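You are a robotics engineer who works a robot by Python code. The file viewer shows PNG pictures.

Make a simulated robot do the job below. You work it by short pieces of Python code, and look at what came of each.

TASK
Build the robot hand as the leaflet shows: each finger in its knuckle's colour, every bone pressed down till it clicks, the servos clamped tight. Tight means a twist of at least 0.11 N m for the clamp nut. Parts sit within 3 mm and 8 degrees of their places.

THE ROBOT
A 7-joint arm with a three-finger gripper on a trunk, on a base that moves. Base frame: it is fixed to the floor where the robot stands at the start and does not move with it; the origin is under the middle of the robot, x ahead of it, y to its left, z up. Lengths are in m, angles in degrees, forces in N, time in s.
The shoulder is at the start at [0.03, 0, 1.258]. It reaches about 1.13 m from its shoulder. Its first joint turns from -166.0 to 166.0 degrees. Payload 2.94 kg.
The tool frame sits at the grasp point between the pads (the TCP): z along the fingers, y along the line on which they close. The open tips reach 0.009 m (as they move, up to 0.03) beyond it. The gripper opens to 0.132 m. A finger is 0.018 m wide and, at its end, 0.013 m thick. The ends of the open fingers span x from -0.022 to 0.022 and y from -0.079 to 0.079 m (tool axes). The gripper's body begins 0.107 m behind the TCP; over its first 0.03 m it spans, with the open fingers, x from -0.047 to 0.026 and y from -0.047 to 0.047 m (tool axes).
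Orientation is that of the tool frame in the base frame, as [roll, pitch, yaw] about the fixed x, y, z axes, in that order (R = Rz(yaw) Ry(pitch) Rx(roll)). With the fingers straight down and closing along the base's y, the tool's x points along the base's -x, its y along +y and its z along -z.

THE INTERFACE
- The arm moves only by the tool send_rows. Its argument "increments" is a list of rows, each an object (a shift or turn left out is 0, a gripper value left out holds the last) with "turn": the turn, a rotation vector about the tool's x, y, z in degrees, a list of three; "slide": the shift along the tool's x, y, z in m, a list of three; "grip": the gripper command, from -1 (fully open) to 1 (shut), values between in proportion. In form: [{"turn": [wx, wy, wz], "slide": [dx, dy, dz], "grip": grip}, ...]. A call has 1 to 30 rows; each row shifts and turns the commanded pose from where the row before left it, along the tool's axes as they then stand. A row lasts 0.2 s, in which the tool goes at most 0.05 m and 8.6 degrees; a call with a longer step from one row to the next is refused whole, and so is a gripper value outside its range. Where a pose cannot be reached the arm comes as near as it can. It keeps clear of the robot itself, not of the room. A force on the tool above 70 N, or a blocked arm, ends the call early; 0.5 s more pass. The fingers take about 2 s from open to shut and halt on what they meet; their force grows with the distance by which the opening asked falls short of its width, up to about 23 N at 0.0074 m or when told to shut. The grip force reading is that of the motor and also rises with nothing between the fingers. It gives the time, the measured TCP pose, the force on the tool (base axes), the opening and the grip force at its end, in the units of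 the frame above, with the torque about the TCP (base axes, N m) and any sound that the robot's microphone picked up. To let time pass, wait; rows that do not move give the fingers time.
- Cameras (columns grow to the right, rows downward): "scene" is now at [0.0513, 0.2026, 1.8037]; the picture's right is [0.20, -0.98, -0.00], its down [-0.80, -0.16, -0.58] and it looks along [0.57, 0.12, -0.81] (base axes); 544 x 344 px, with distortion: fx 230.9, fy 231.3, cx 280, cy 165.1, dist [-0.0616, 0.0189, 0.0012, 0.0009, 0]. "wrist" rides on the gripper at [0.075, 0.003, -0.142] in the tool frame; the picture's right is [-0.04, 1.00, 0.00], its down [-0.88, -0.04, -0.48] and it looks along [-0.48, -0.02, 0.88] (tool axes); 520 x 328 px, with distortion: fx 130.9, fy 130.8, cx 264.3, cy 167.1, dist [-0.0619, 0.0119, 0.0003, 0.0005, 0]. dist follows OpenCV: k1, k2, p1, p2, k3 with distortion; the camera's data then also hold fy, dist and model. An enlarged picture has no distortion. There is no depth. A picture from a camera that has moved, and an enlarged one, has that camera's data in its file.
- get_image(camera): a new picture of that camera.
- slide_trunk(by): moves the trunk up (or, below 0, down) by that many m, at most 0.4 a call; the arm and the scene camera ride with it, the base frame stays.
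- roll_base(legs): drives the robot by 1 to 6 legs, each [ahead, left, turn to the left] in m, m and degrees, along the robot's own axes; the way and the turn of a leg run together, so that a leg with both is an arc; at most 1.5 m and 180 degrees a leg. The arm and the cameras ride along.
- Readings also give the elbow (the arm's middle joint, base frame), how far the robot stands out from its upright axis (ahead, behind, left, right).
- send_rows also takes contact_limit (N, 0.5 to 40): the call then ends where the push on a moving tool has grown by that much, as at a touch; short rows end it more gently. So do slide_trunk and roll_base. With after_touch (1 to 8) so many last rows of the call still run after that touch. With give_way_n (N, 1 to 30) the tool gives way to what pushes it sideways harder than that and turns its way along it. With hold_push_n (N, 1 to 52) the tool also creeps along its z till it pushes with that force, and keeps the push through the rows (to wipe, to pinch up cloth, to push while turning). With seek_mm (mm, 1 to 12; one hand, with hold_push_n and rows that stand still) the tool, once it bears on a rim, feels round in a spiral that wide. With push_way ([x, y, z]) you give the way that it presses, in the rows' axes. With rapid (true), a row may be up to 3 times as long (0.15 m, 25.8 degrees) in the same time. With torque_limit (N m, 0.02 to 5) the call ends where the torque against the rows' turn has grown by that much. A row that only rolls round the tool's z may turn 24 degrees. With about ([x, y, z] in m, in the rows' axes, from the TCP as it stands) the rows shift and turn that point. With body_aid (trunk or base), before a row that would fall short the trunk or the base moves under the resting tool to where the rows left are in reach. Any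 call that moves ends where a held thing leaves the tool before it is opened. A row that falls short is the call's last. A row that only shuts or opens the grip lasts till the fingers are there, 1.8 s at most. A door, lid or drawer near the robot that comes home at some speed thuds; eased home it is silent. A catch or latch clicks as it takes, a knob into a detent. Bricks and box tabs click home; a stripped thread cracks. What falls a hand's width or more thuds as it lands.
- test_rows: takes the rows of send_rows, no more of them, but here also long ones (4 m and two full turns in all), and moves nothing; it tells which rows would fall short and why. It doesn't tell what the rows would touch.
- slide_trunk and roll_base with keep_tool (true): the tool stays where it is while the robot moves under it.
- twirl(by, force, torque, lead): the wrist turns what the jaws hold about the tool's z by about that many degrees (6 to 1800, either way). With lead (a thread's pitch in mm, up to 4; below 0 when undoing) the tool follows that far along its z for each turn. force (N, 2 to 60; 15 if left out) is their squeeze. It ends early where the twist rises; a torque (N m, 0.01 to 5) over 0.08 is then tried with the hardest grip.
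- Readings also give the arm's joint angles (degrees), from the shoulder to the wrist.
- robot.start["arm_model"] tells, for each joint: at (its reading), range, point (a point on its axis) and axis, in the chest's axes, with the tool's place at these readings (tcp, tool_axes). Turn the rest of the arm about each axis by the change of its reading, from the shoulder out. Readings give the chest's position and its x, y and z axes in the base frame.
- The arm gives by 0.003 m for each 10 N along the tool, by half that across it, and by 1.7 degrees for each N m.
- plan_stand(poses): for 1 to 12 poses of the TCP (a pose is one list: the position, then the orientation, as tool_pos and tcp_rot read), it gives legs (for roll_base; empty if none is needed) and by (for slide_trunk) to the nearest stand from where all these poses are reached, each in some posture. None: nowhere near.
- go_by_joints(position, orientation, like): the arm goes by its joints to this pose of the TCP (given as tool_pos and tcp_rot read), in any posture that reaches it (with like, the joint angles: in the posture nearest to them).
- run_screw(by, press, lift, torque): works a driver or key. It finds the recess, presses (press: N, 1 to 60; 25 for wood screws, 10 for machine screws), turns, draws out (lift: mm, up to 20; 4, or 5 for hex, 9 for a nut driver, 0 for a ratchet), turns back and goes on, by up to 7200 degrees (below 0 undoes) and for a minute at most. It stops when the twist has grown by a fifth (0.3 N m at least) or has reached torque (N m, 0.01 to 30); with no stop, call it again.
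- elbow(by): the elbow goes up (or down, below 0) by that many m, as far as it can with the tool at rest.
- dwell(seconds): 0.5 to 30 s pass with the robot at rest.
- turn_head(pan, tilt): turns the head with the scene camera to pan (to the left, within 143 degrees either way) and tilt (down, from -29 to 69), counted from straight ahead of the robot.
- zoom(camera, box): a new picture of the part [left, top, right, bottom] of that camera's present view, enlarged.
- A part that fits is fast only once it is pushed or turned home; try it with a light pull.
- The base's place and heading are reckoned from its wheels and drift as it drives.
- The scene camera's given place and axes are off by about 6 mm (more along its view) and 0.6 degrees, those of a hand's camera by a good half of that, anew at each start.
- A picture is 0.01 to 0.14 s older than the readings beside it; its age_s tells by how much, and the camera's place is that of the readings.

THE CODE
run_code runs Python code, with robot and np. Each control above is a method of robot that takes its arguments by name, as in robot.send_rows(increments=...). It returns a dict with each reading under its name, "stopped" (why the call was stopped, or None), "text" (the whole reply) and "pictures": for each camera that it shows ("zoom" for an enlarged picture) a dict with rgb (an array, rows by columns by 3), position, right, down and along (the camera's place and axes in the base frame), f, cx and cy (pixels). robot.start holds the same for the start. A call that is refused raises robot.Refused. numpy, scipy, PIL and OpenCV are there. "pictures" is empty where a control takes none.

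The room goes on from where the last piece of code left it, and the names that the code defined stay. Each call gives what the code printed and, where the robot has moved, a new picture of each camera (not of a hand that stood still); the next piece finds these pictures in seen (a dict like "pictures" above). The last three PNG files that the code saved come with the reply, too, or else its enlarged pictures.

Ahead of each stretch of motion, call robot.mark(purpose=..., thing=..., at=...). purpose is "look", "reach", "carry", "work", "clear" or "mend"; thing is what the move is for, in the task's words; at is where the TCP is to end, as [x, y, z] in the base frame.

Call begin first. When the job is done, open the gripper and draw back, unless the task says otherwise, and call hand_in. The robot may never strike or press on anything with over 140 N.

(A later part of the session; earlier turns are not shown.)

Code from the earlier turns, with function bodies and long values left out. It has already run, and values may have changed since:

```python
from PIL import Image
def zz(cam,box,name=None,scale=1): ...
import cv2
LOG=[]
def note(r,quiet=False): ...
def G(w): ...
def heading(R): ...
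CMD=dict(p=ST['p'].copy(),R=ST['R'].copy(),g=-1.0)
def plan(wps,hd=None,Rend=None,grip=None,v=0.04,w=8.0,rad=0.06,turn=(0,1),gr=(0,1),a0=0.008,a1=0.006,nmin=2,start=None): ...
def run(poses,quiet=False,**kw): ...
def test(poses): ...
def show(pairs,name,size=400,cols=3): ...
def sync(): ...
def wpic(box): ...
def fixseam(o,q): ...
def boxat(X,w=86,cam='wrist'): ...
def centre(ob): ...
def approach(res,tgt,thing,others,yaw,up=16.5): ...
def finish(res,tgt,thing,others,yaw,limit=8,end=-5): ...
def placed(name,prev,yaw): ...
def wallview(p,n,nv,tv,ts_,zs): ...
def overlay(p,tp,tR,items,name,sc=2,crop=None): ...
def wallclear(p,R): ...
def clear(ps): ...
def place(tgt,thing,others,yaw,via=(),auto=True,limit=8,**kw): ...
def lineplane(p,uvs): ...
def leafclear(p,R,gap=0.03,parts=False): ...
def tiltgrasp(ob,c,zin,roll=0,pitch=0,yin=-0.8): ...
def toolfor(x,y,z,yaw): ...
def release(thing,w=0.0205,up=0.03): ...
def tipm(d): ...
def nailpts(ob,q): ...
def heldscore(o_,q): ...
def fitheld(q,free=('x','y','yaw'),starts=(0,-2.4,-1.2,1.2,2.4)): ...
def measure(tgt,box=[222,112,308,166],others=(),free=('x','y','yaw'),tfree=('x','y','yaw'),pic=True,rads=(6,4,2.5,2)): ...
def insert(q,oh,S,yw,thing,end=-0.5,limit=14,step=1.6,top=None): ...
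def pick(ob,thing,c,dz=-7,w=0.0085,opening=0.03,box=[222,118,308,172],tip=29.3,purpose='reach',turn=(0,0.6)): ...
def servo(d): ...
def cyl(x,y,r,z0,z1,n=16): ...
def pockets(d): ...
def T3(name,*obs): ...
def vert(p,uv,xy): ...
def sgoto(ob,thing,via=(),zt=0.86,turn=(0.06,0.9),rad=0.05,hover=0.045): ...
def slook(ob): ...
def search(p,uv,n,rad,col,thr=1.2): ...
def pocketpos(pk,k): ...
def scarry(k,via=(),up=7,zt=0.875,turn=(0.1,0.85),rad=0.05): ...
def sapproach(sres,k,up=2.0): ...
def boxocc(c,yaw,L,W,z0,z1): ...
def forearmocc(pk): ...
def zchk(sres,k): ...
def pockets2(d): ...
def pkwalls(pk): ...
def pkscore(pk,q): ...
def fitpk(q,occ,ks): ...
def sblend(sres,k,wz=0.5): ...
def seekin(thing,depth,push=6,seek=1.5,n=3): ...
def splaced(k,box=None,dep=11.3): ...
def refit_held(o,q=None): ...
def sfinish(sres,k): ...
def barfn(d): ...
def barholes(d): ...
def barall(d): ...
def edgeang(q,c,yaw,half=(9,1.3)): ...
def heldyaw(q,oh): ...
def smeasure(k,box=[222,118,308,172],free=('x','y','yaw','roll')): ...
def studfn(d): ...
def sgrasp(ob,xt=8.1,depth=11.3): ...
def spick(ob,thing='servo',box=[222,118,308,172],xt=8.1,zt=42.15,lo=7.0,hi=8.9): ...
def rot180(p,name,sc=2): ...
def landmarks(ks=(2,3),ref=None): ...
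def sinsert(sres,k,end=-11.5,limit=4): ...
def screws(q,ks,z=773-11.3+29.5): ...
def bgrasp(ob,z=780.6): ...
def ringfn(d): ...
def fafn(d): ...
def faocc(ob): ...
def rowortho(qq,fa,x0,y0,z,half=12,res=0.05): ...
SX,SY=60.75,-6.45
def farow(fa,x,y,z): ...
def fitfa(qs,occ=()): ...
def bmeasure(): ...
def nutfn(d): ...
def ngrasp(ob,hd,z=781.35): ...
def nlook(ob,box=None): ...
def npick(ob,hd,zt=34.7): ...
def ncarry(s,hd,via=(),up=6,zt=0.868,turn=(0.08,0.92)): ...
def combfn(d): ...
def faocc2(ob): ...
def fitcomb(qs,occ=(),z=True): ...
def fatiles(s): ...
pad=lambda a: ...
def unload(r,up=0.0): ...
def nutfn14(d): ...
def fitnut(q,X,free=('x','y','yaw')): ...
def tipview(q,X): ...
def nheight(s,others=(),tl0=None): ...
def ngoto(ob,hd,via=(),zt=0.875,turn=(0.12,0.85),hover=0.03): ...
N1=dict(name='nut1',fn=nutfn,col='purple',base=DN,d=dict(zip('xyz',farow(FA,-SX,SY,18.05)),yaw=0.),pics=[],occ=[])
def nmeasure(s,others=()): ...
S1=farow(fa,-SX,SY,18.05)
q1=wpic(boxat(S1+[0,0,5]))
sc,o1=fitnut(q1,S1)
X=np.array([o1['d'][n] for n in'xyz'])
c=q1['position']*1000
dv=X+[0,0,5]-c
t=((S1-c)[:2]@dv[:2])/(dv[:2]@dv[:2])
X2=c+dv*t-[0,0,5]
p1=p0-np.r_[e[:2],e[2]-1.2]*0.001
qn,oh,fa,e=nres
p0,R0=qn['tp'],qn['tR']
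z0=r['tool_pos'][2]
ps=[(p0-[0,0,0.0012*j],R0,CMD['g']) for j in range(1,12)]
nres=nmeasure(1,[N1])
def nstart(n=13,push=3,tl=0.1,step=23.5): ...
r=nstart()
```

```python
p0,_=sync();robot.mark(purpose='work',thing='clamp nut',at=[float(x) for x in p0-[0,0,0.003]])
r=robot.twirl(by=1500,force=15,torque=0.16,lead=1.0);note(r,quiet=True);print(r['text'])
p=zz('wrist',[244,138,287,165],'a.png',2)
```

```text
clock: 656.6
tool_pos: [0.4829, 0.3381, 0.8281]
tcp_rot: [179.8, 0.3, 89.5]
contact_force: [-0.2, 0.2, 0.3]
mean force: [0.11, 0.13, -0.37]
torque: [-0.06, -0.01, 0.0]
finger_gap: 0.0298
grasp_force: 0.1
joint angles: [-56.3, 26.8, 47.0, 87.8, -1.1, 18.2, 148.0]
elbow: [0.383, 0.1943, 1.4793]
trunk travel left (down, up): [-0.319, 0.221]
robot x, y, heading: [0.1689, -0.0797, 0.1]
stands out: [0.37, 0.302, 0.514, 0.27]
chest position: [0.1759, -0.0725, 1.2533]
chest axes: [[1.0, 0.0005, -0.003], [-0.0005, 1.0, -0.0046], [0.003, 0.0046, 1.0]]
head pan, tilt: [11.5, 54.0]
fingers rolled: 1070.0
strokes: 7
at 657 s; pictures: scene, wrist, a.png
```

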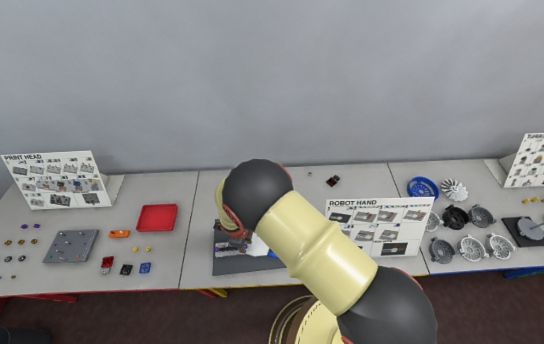

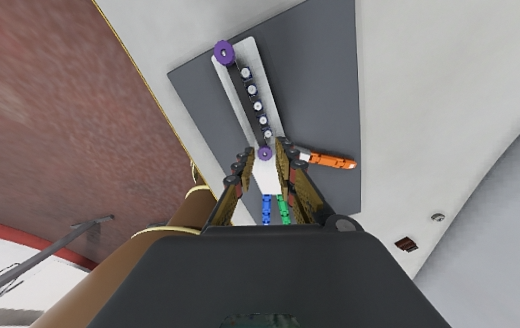

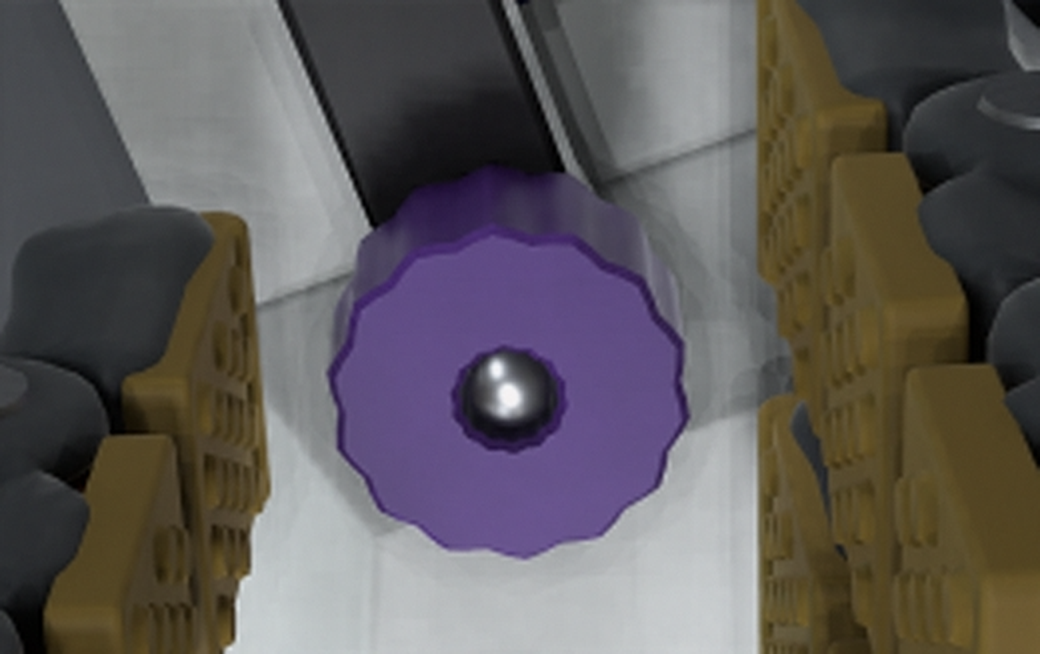

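```python
p0,_=sync();robot.mark(purpose='work',thing='clamp nut',at=[float(x) for x in p0-[0,0,0.0005]])
r=robot.twirl(by=400,force=15,torque=0.16,lead=1.0);note(r,quiet=True);print(r['text'])
p=zz('wrist',[244,138,287,165],'a.png',2)
```

```text
clock: 676.3
tool_pos: [0.4828, 0.338, 0.8286]
tcp_rot: [-179.3, 0.0, -172.3]
contact_force: [-0.2, 0.8, 0.3]
mean force: [-0.06, 0.26, -0.14]
torque: [0.0, -0.03, 0.0]
finger_gap: 0.0304
grasp_force: 0.1
joint angles: [-56.4, 27.5, 45.9, 88.2, -1.5, 18.8, 50.3]
elbow: [0.383, 0.1961, 1.4777]
trunk travel left (down, up): [-0.319, 0.221]
robot x, y, heading: [0.1689, -0.0797, 0.1]
stands out: [0.371, 0.302, 0.485, 0.27]
chest position: [0.1759, -0.0724, 1.2533]
chest axes: [[1.0, 0.0005, -0.003], [-0.0005, 1.0, -0.0046], [0.003, 0.0046, 1.0]]
head pan, tilt: [11.5, 54.0]
fingers rolled: 64.0
strokes: 3
stopped: the twist at the wrist rose to the torque asked for
at 676 s; pictures: scene, wrist, a.png
```

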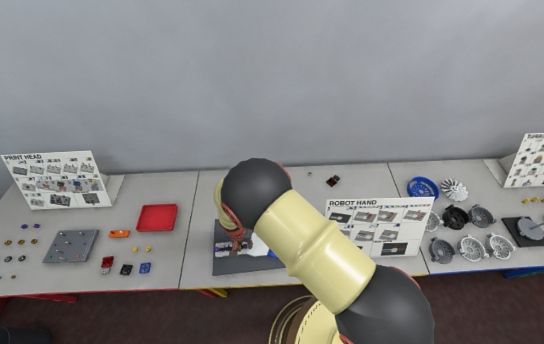

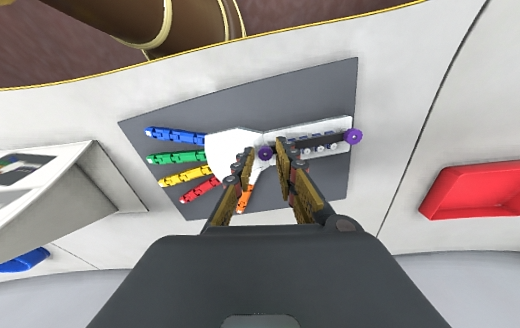

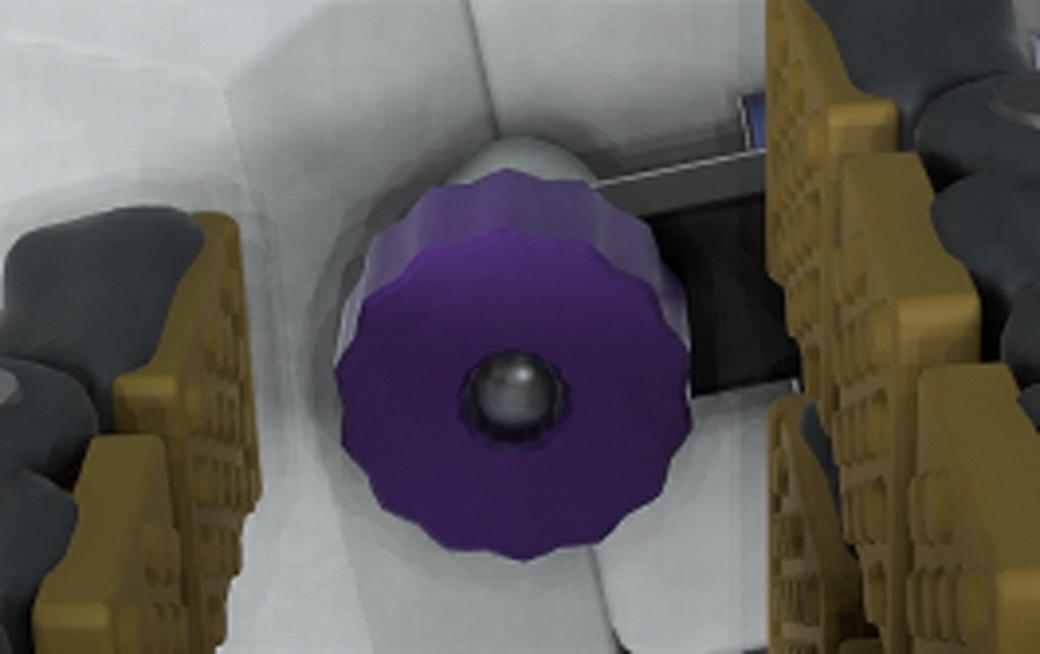

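```python
CMD['g']=G(0.030);p0,R0=sync();pe=p0+[0,0,0.14]
ps=plan([pe],hd=heading(R0),grip=-1.0,turn=(0.2,0.9),gr=(0.35,1.0),v=0.022,a0=0.006,a1=0.006)
test(ps);print([(round((p-p0)[2]*1000),round(g,2)) for p,R,g in ps]);print(min(leafclear(p,R,0.132) for p,R,g in ps))
robot.mark(purpose='clear',thing='clamp nut',at=[float(x) for x in pe])
r=run(ps+[ps[-1]]*3);print([l for l in r['text'].split('\n') if 'heard' in l])
qa=wpic(boxat([520,300,770],w=200));qb=wpic(boxat([472,397,785],w=110));qc=wpic(boxat([530,210,770],w=130))
for q_,n in((qa,'a.png'),(qb,'b.png'),(qc,'c.png')):Image.fromarray(cv2.resize(q_['rgb'].astype(np.uint8)[::-1,::-1],None,fx=2.4,fy=2.4,interpolation=cv2.INTER_CUBIC)).save(n)
```

```text
10 rows; ['every row is in reach']
[(3, 0.55), (13, 0.55), (28, 0.55), (48, 0.43), (70, 0.19), (92, -0.05), (112, -0.29), (127, -0.52), (137, -0.76), (140, -1.0)]
0.23609826192924296
clock: 679.0 | tool_pos: [0.4802, 0.3376, 0.9679] | tcp_rot: [-179.9, 0.3, -172.3] | contact_force: [0.0, -0.3, 0.2] | mean force: [-0.26, 0.09, 0.17] | torque: [0.01, 0.01, 0.0] | finger_gap: 0.1319 | grasp_force: 0.0 | joint angles: [-56.3, 12.4, 40.6, 96.9, -0.5, 29.7, 49.1] | joints allow a turn about the tool's z of: [120.0, -220.0] | chest position: [0.1755, -0.0729, 1.2533]
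err mm [-2.6 -1.7  0.9] deg [-0.06 -0.31  0.09]
[]
at 679 s; pictures: scene, wrist, a.png, b.png, c.png
```

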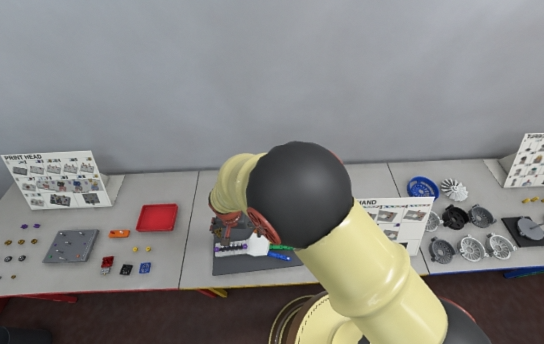

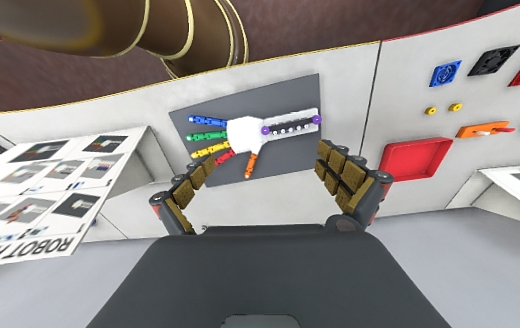

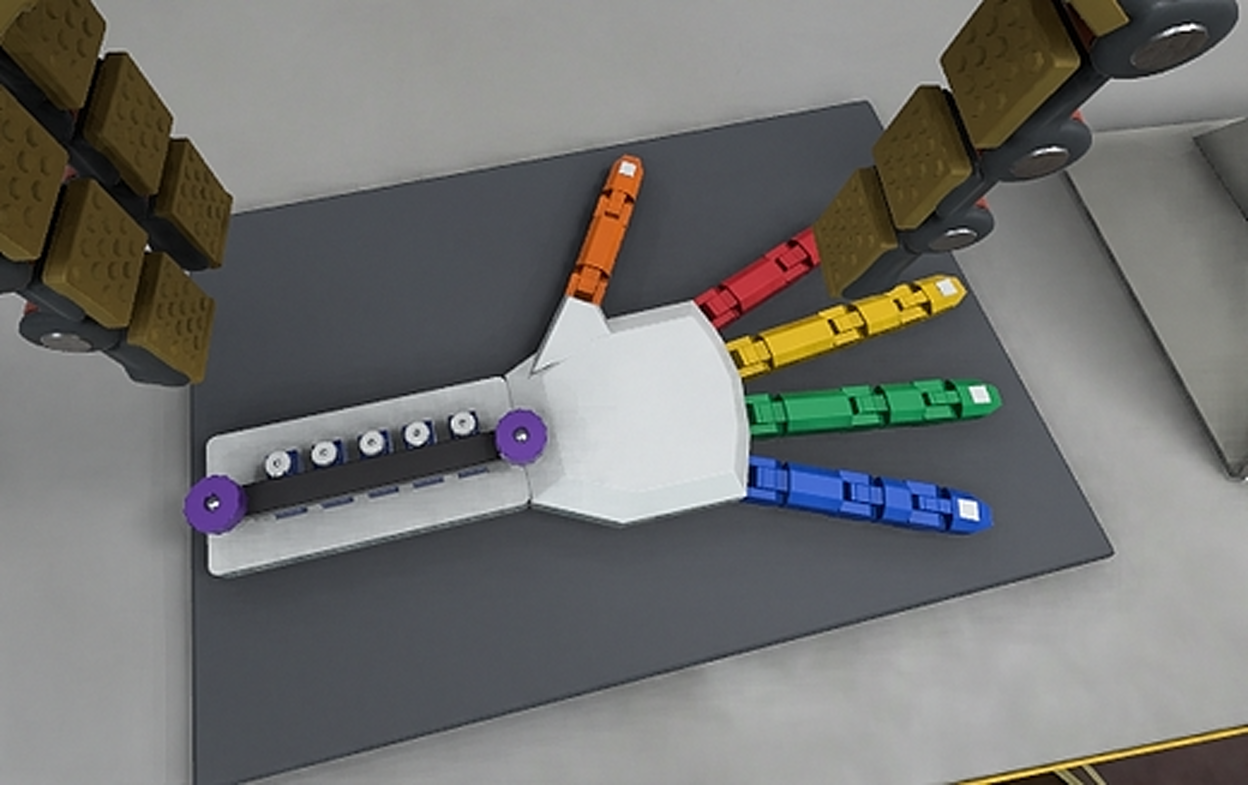

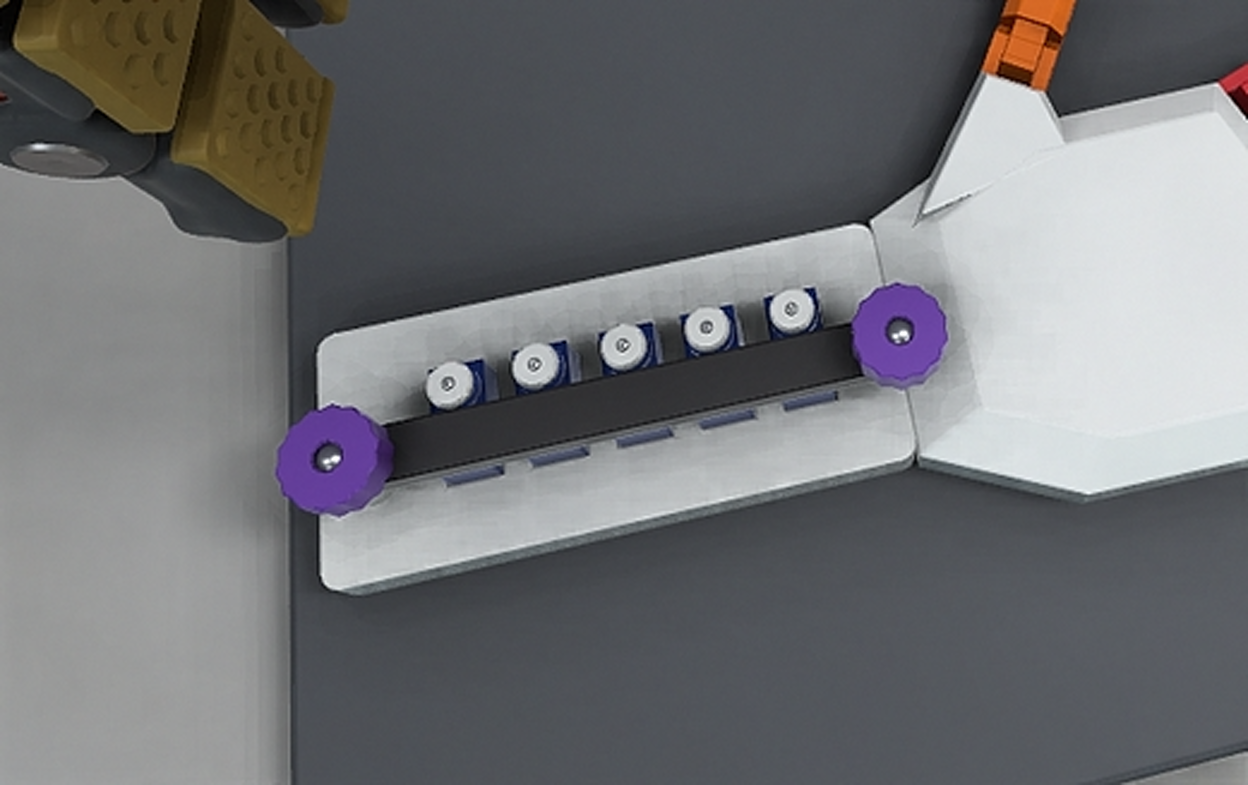

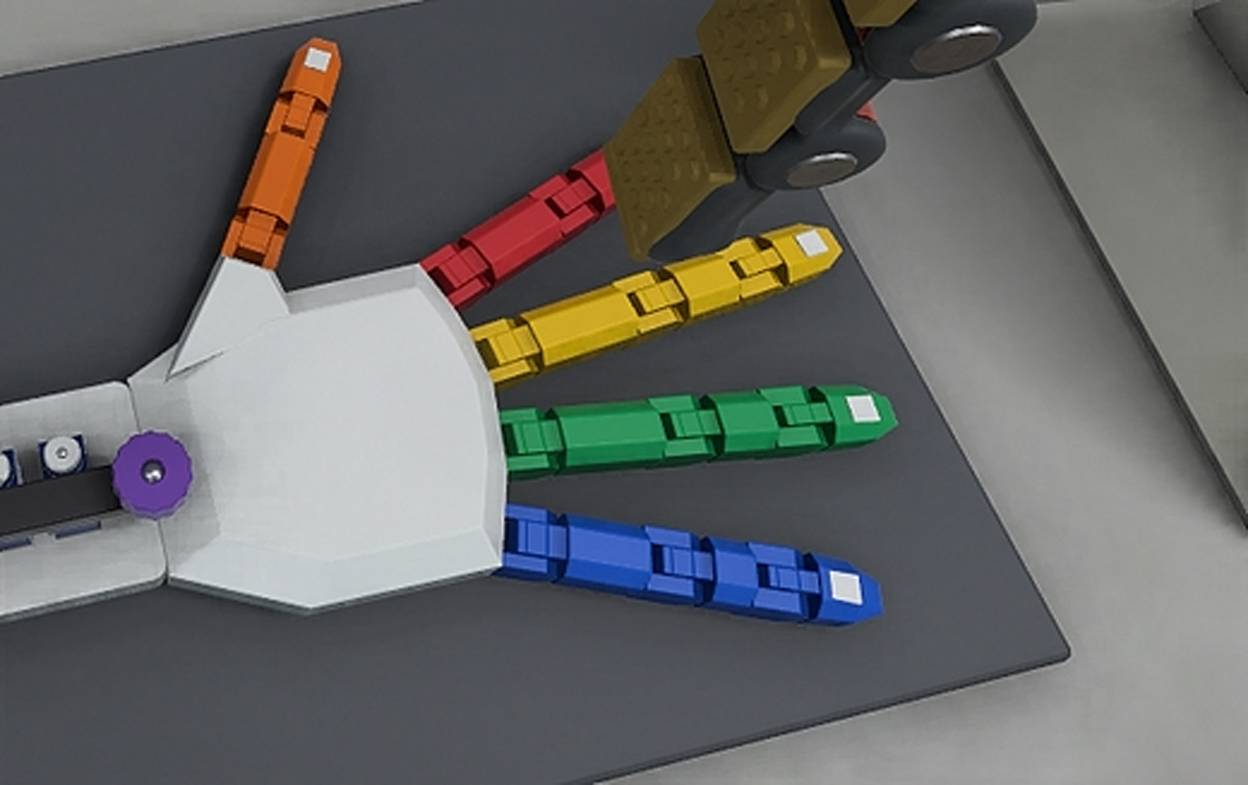

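```python
for l in LOG:
    hs=[x for x in l['text'].split('\n') if 'heard' in x or 'sound' in x]
    if hs:print(l.get('clock'),hs)
F=[(round(float(np.linalg.norm(l['contact_force'])),1),l.get('clock')) for l in LOG if 'contact_force' in l];print(sorted(F)[-4:])
print(set(l['stopped'].split(':',1)[-1][:70] for l in LOG if l.get('stopped')))
```

```text
26.3 ['heard: snap']
50.5 ['heard: snap']
81.3 ['heard: snap']
97.1 ['heard: snap']
117.3 ['heard: snap']
140.4 ['heard: snap']
157.5 ['heard: snap']
179.4 ['heard: snap']
197.8 ['heard: snap']
219.7 ['heard: snap']
248.3 ['heard: snap']
266.4 ['heard: snap']
289.0 ['heard: snap']
305.0 ['heard: snap']
[(5.2, 168.3), (6.7, 486.9), (8.6, 244.5), (11.2, 384.0)]
{' the held thing left the tool; the commanded pose is now the measured ', ' the force on the tool changed by as much as was asked; the commanded ', 'the twist at the wrist rose to the torque asked for', ' it sank and bears again, or is held from two sides; the commanded pos'}
at 679 s; pictures: none, as the robot has not moved
```

Request:
hand_in()

```text
Handed in.
```

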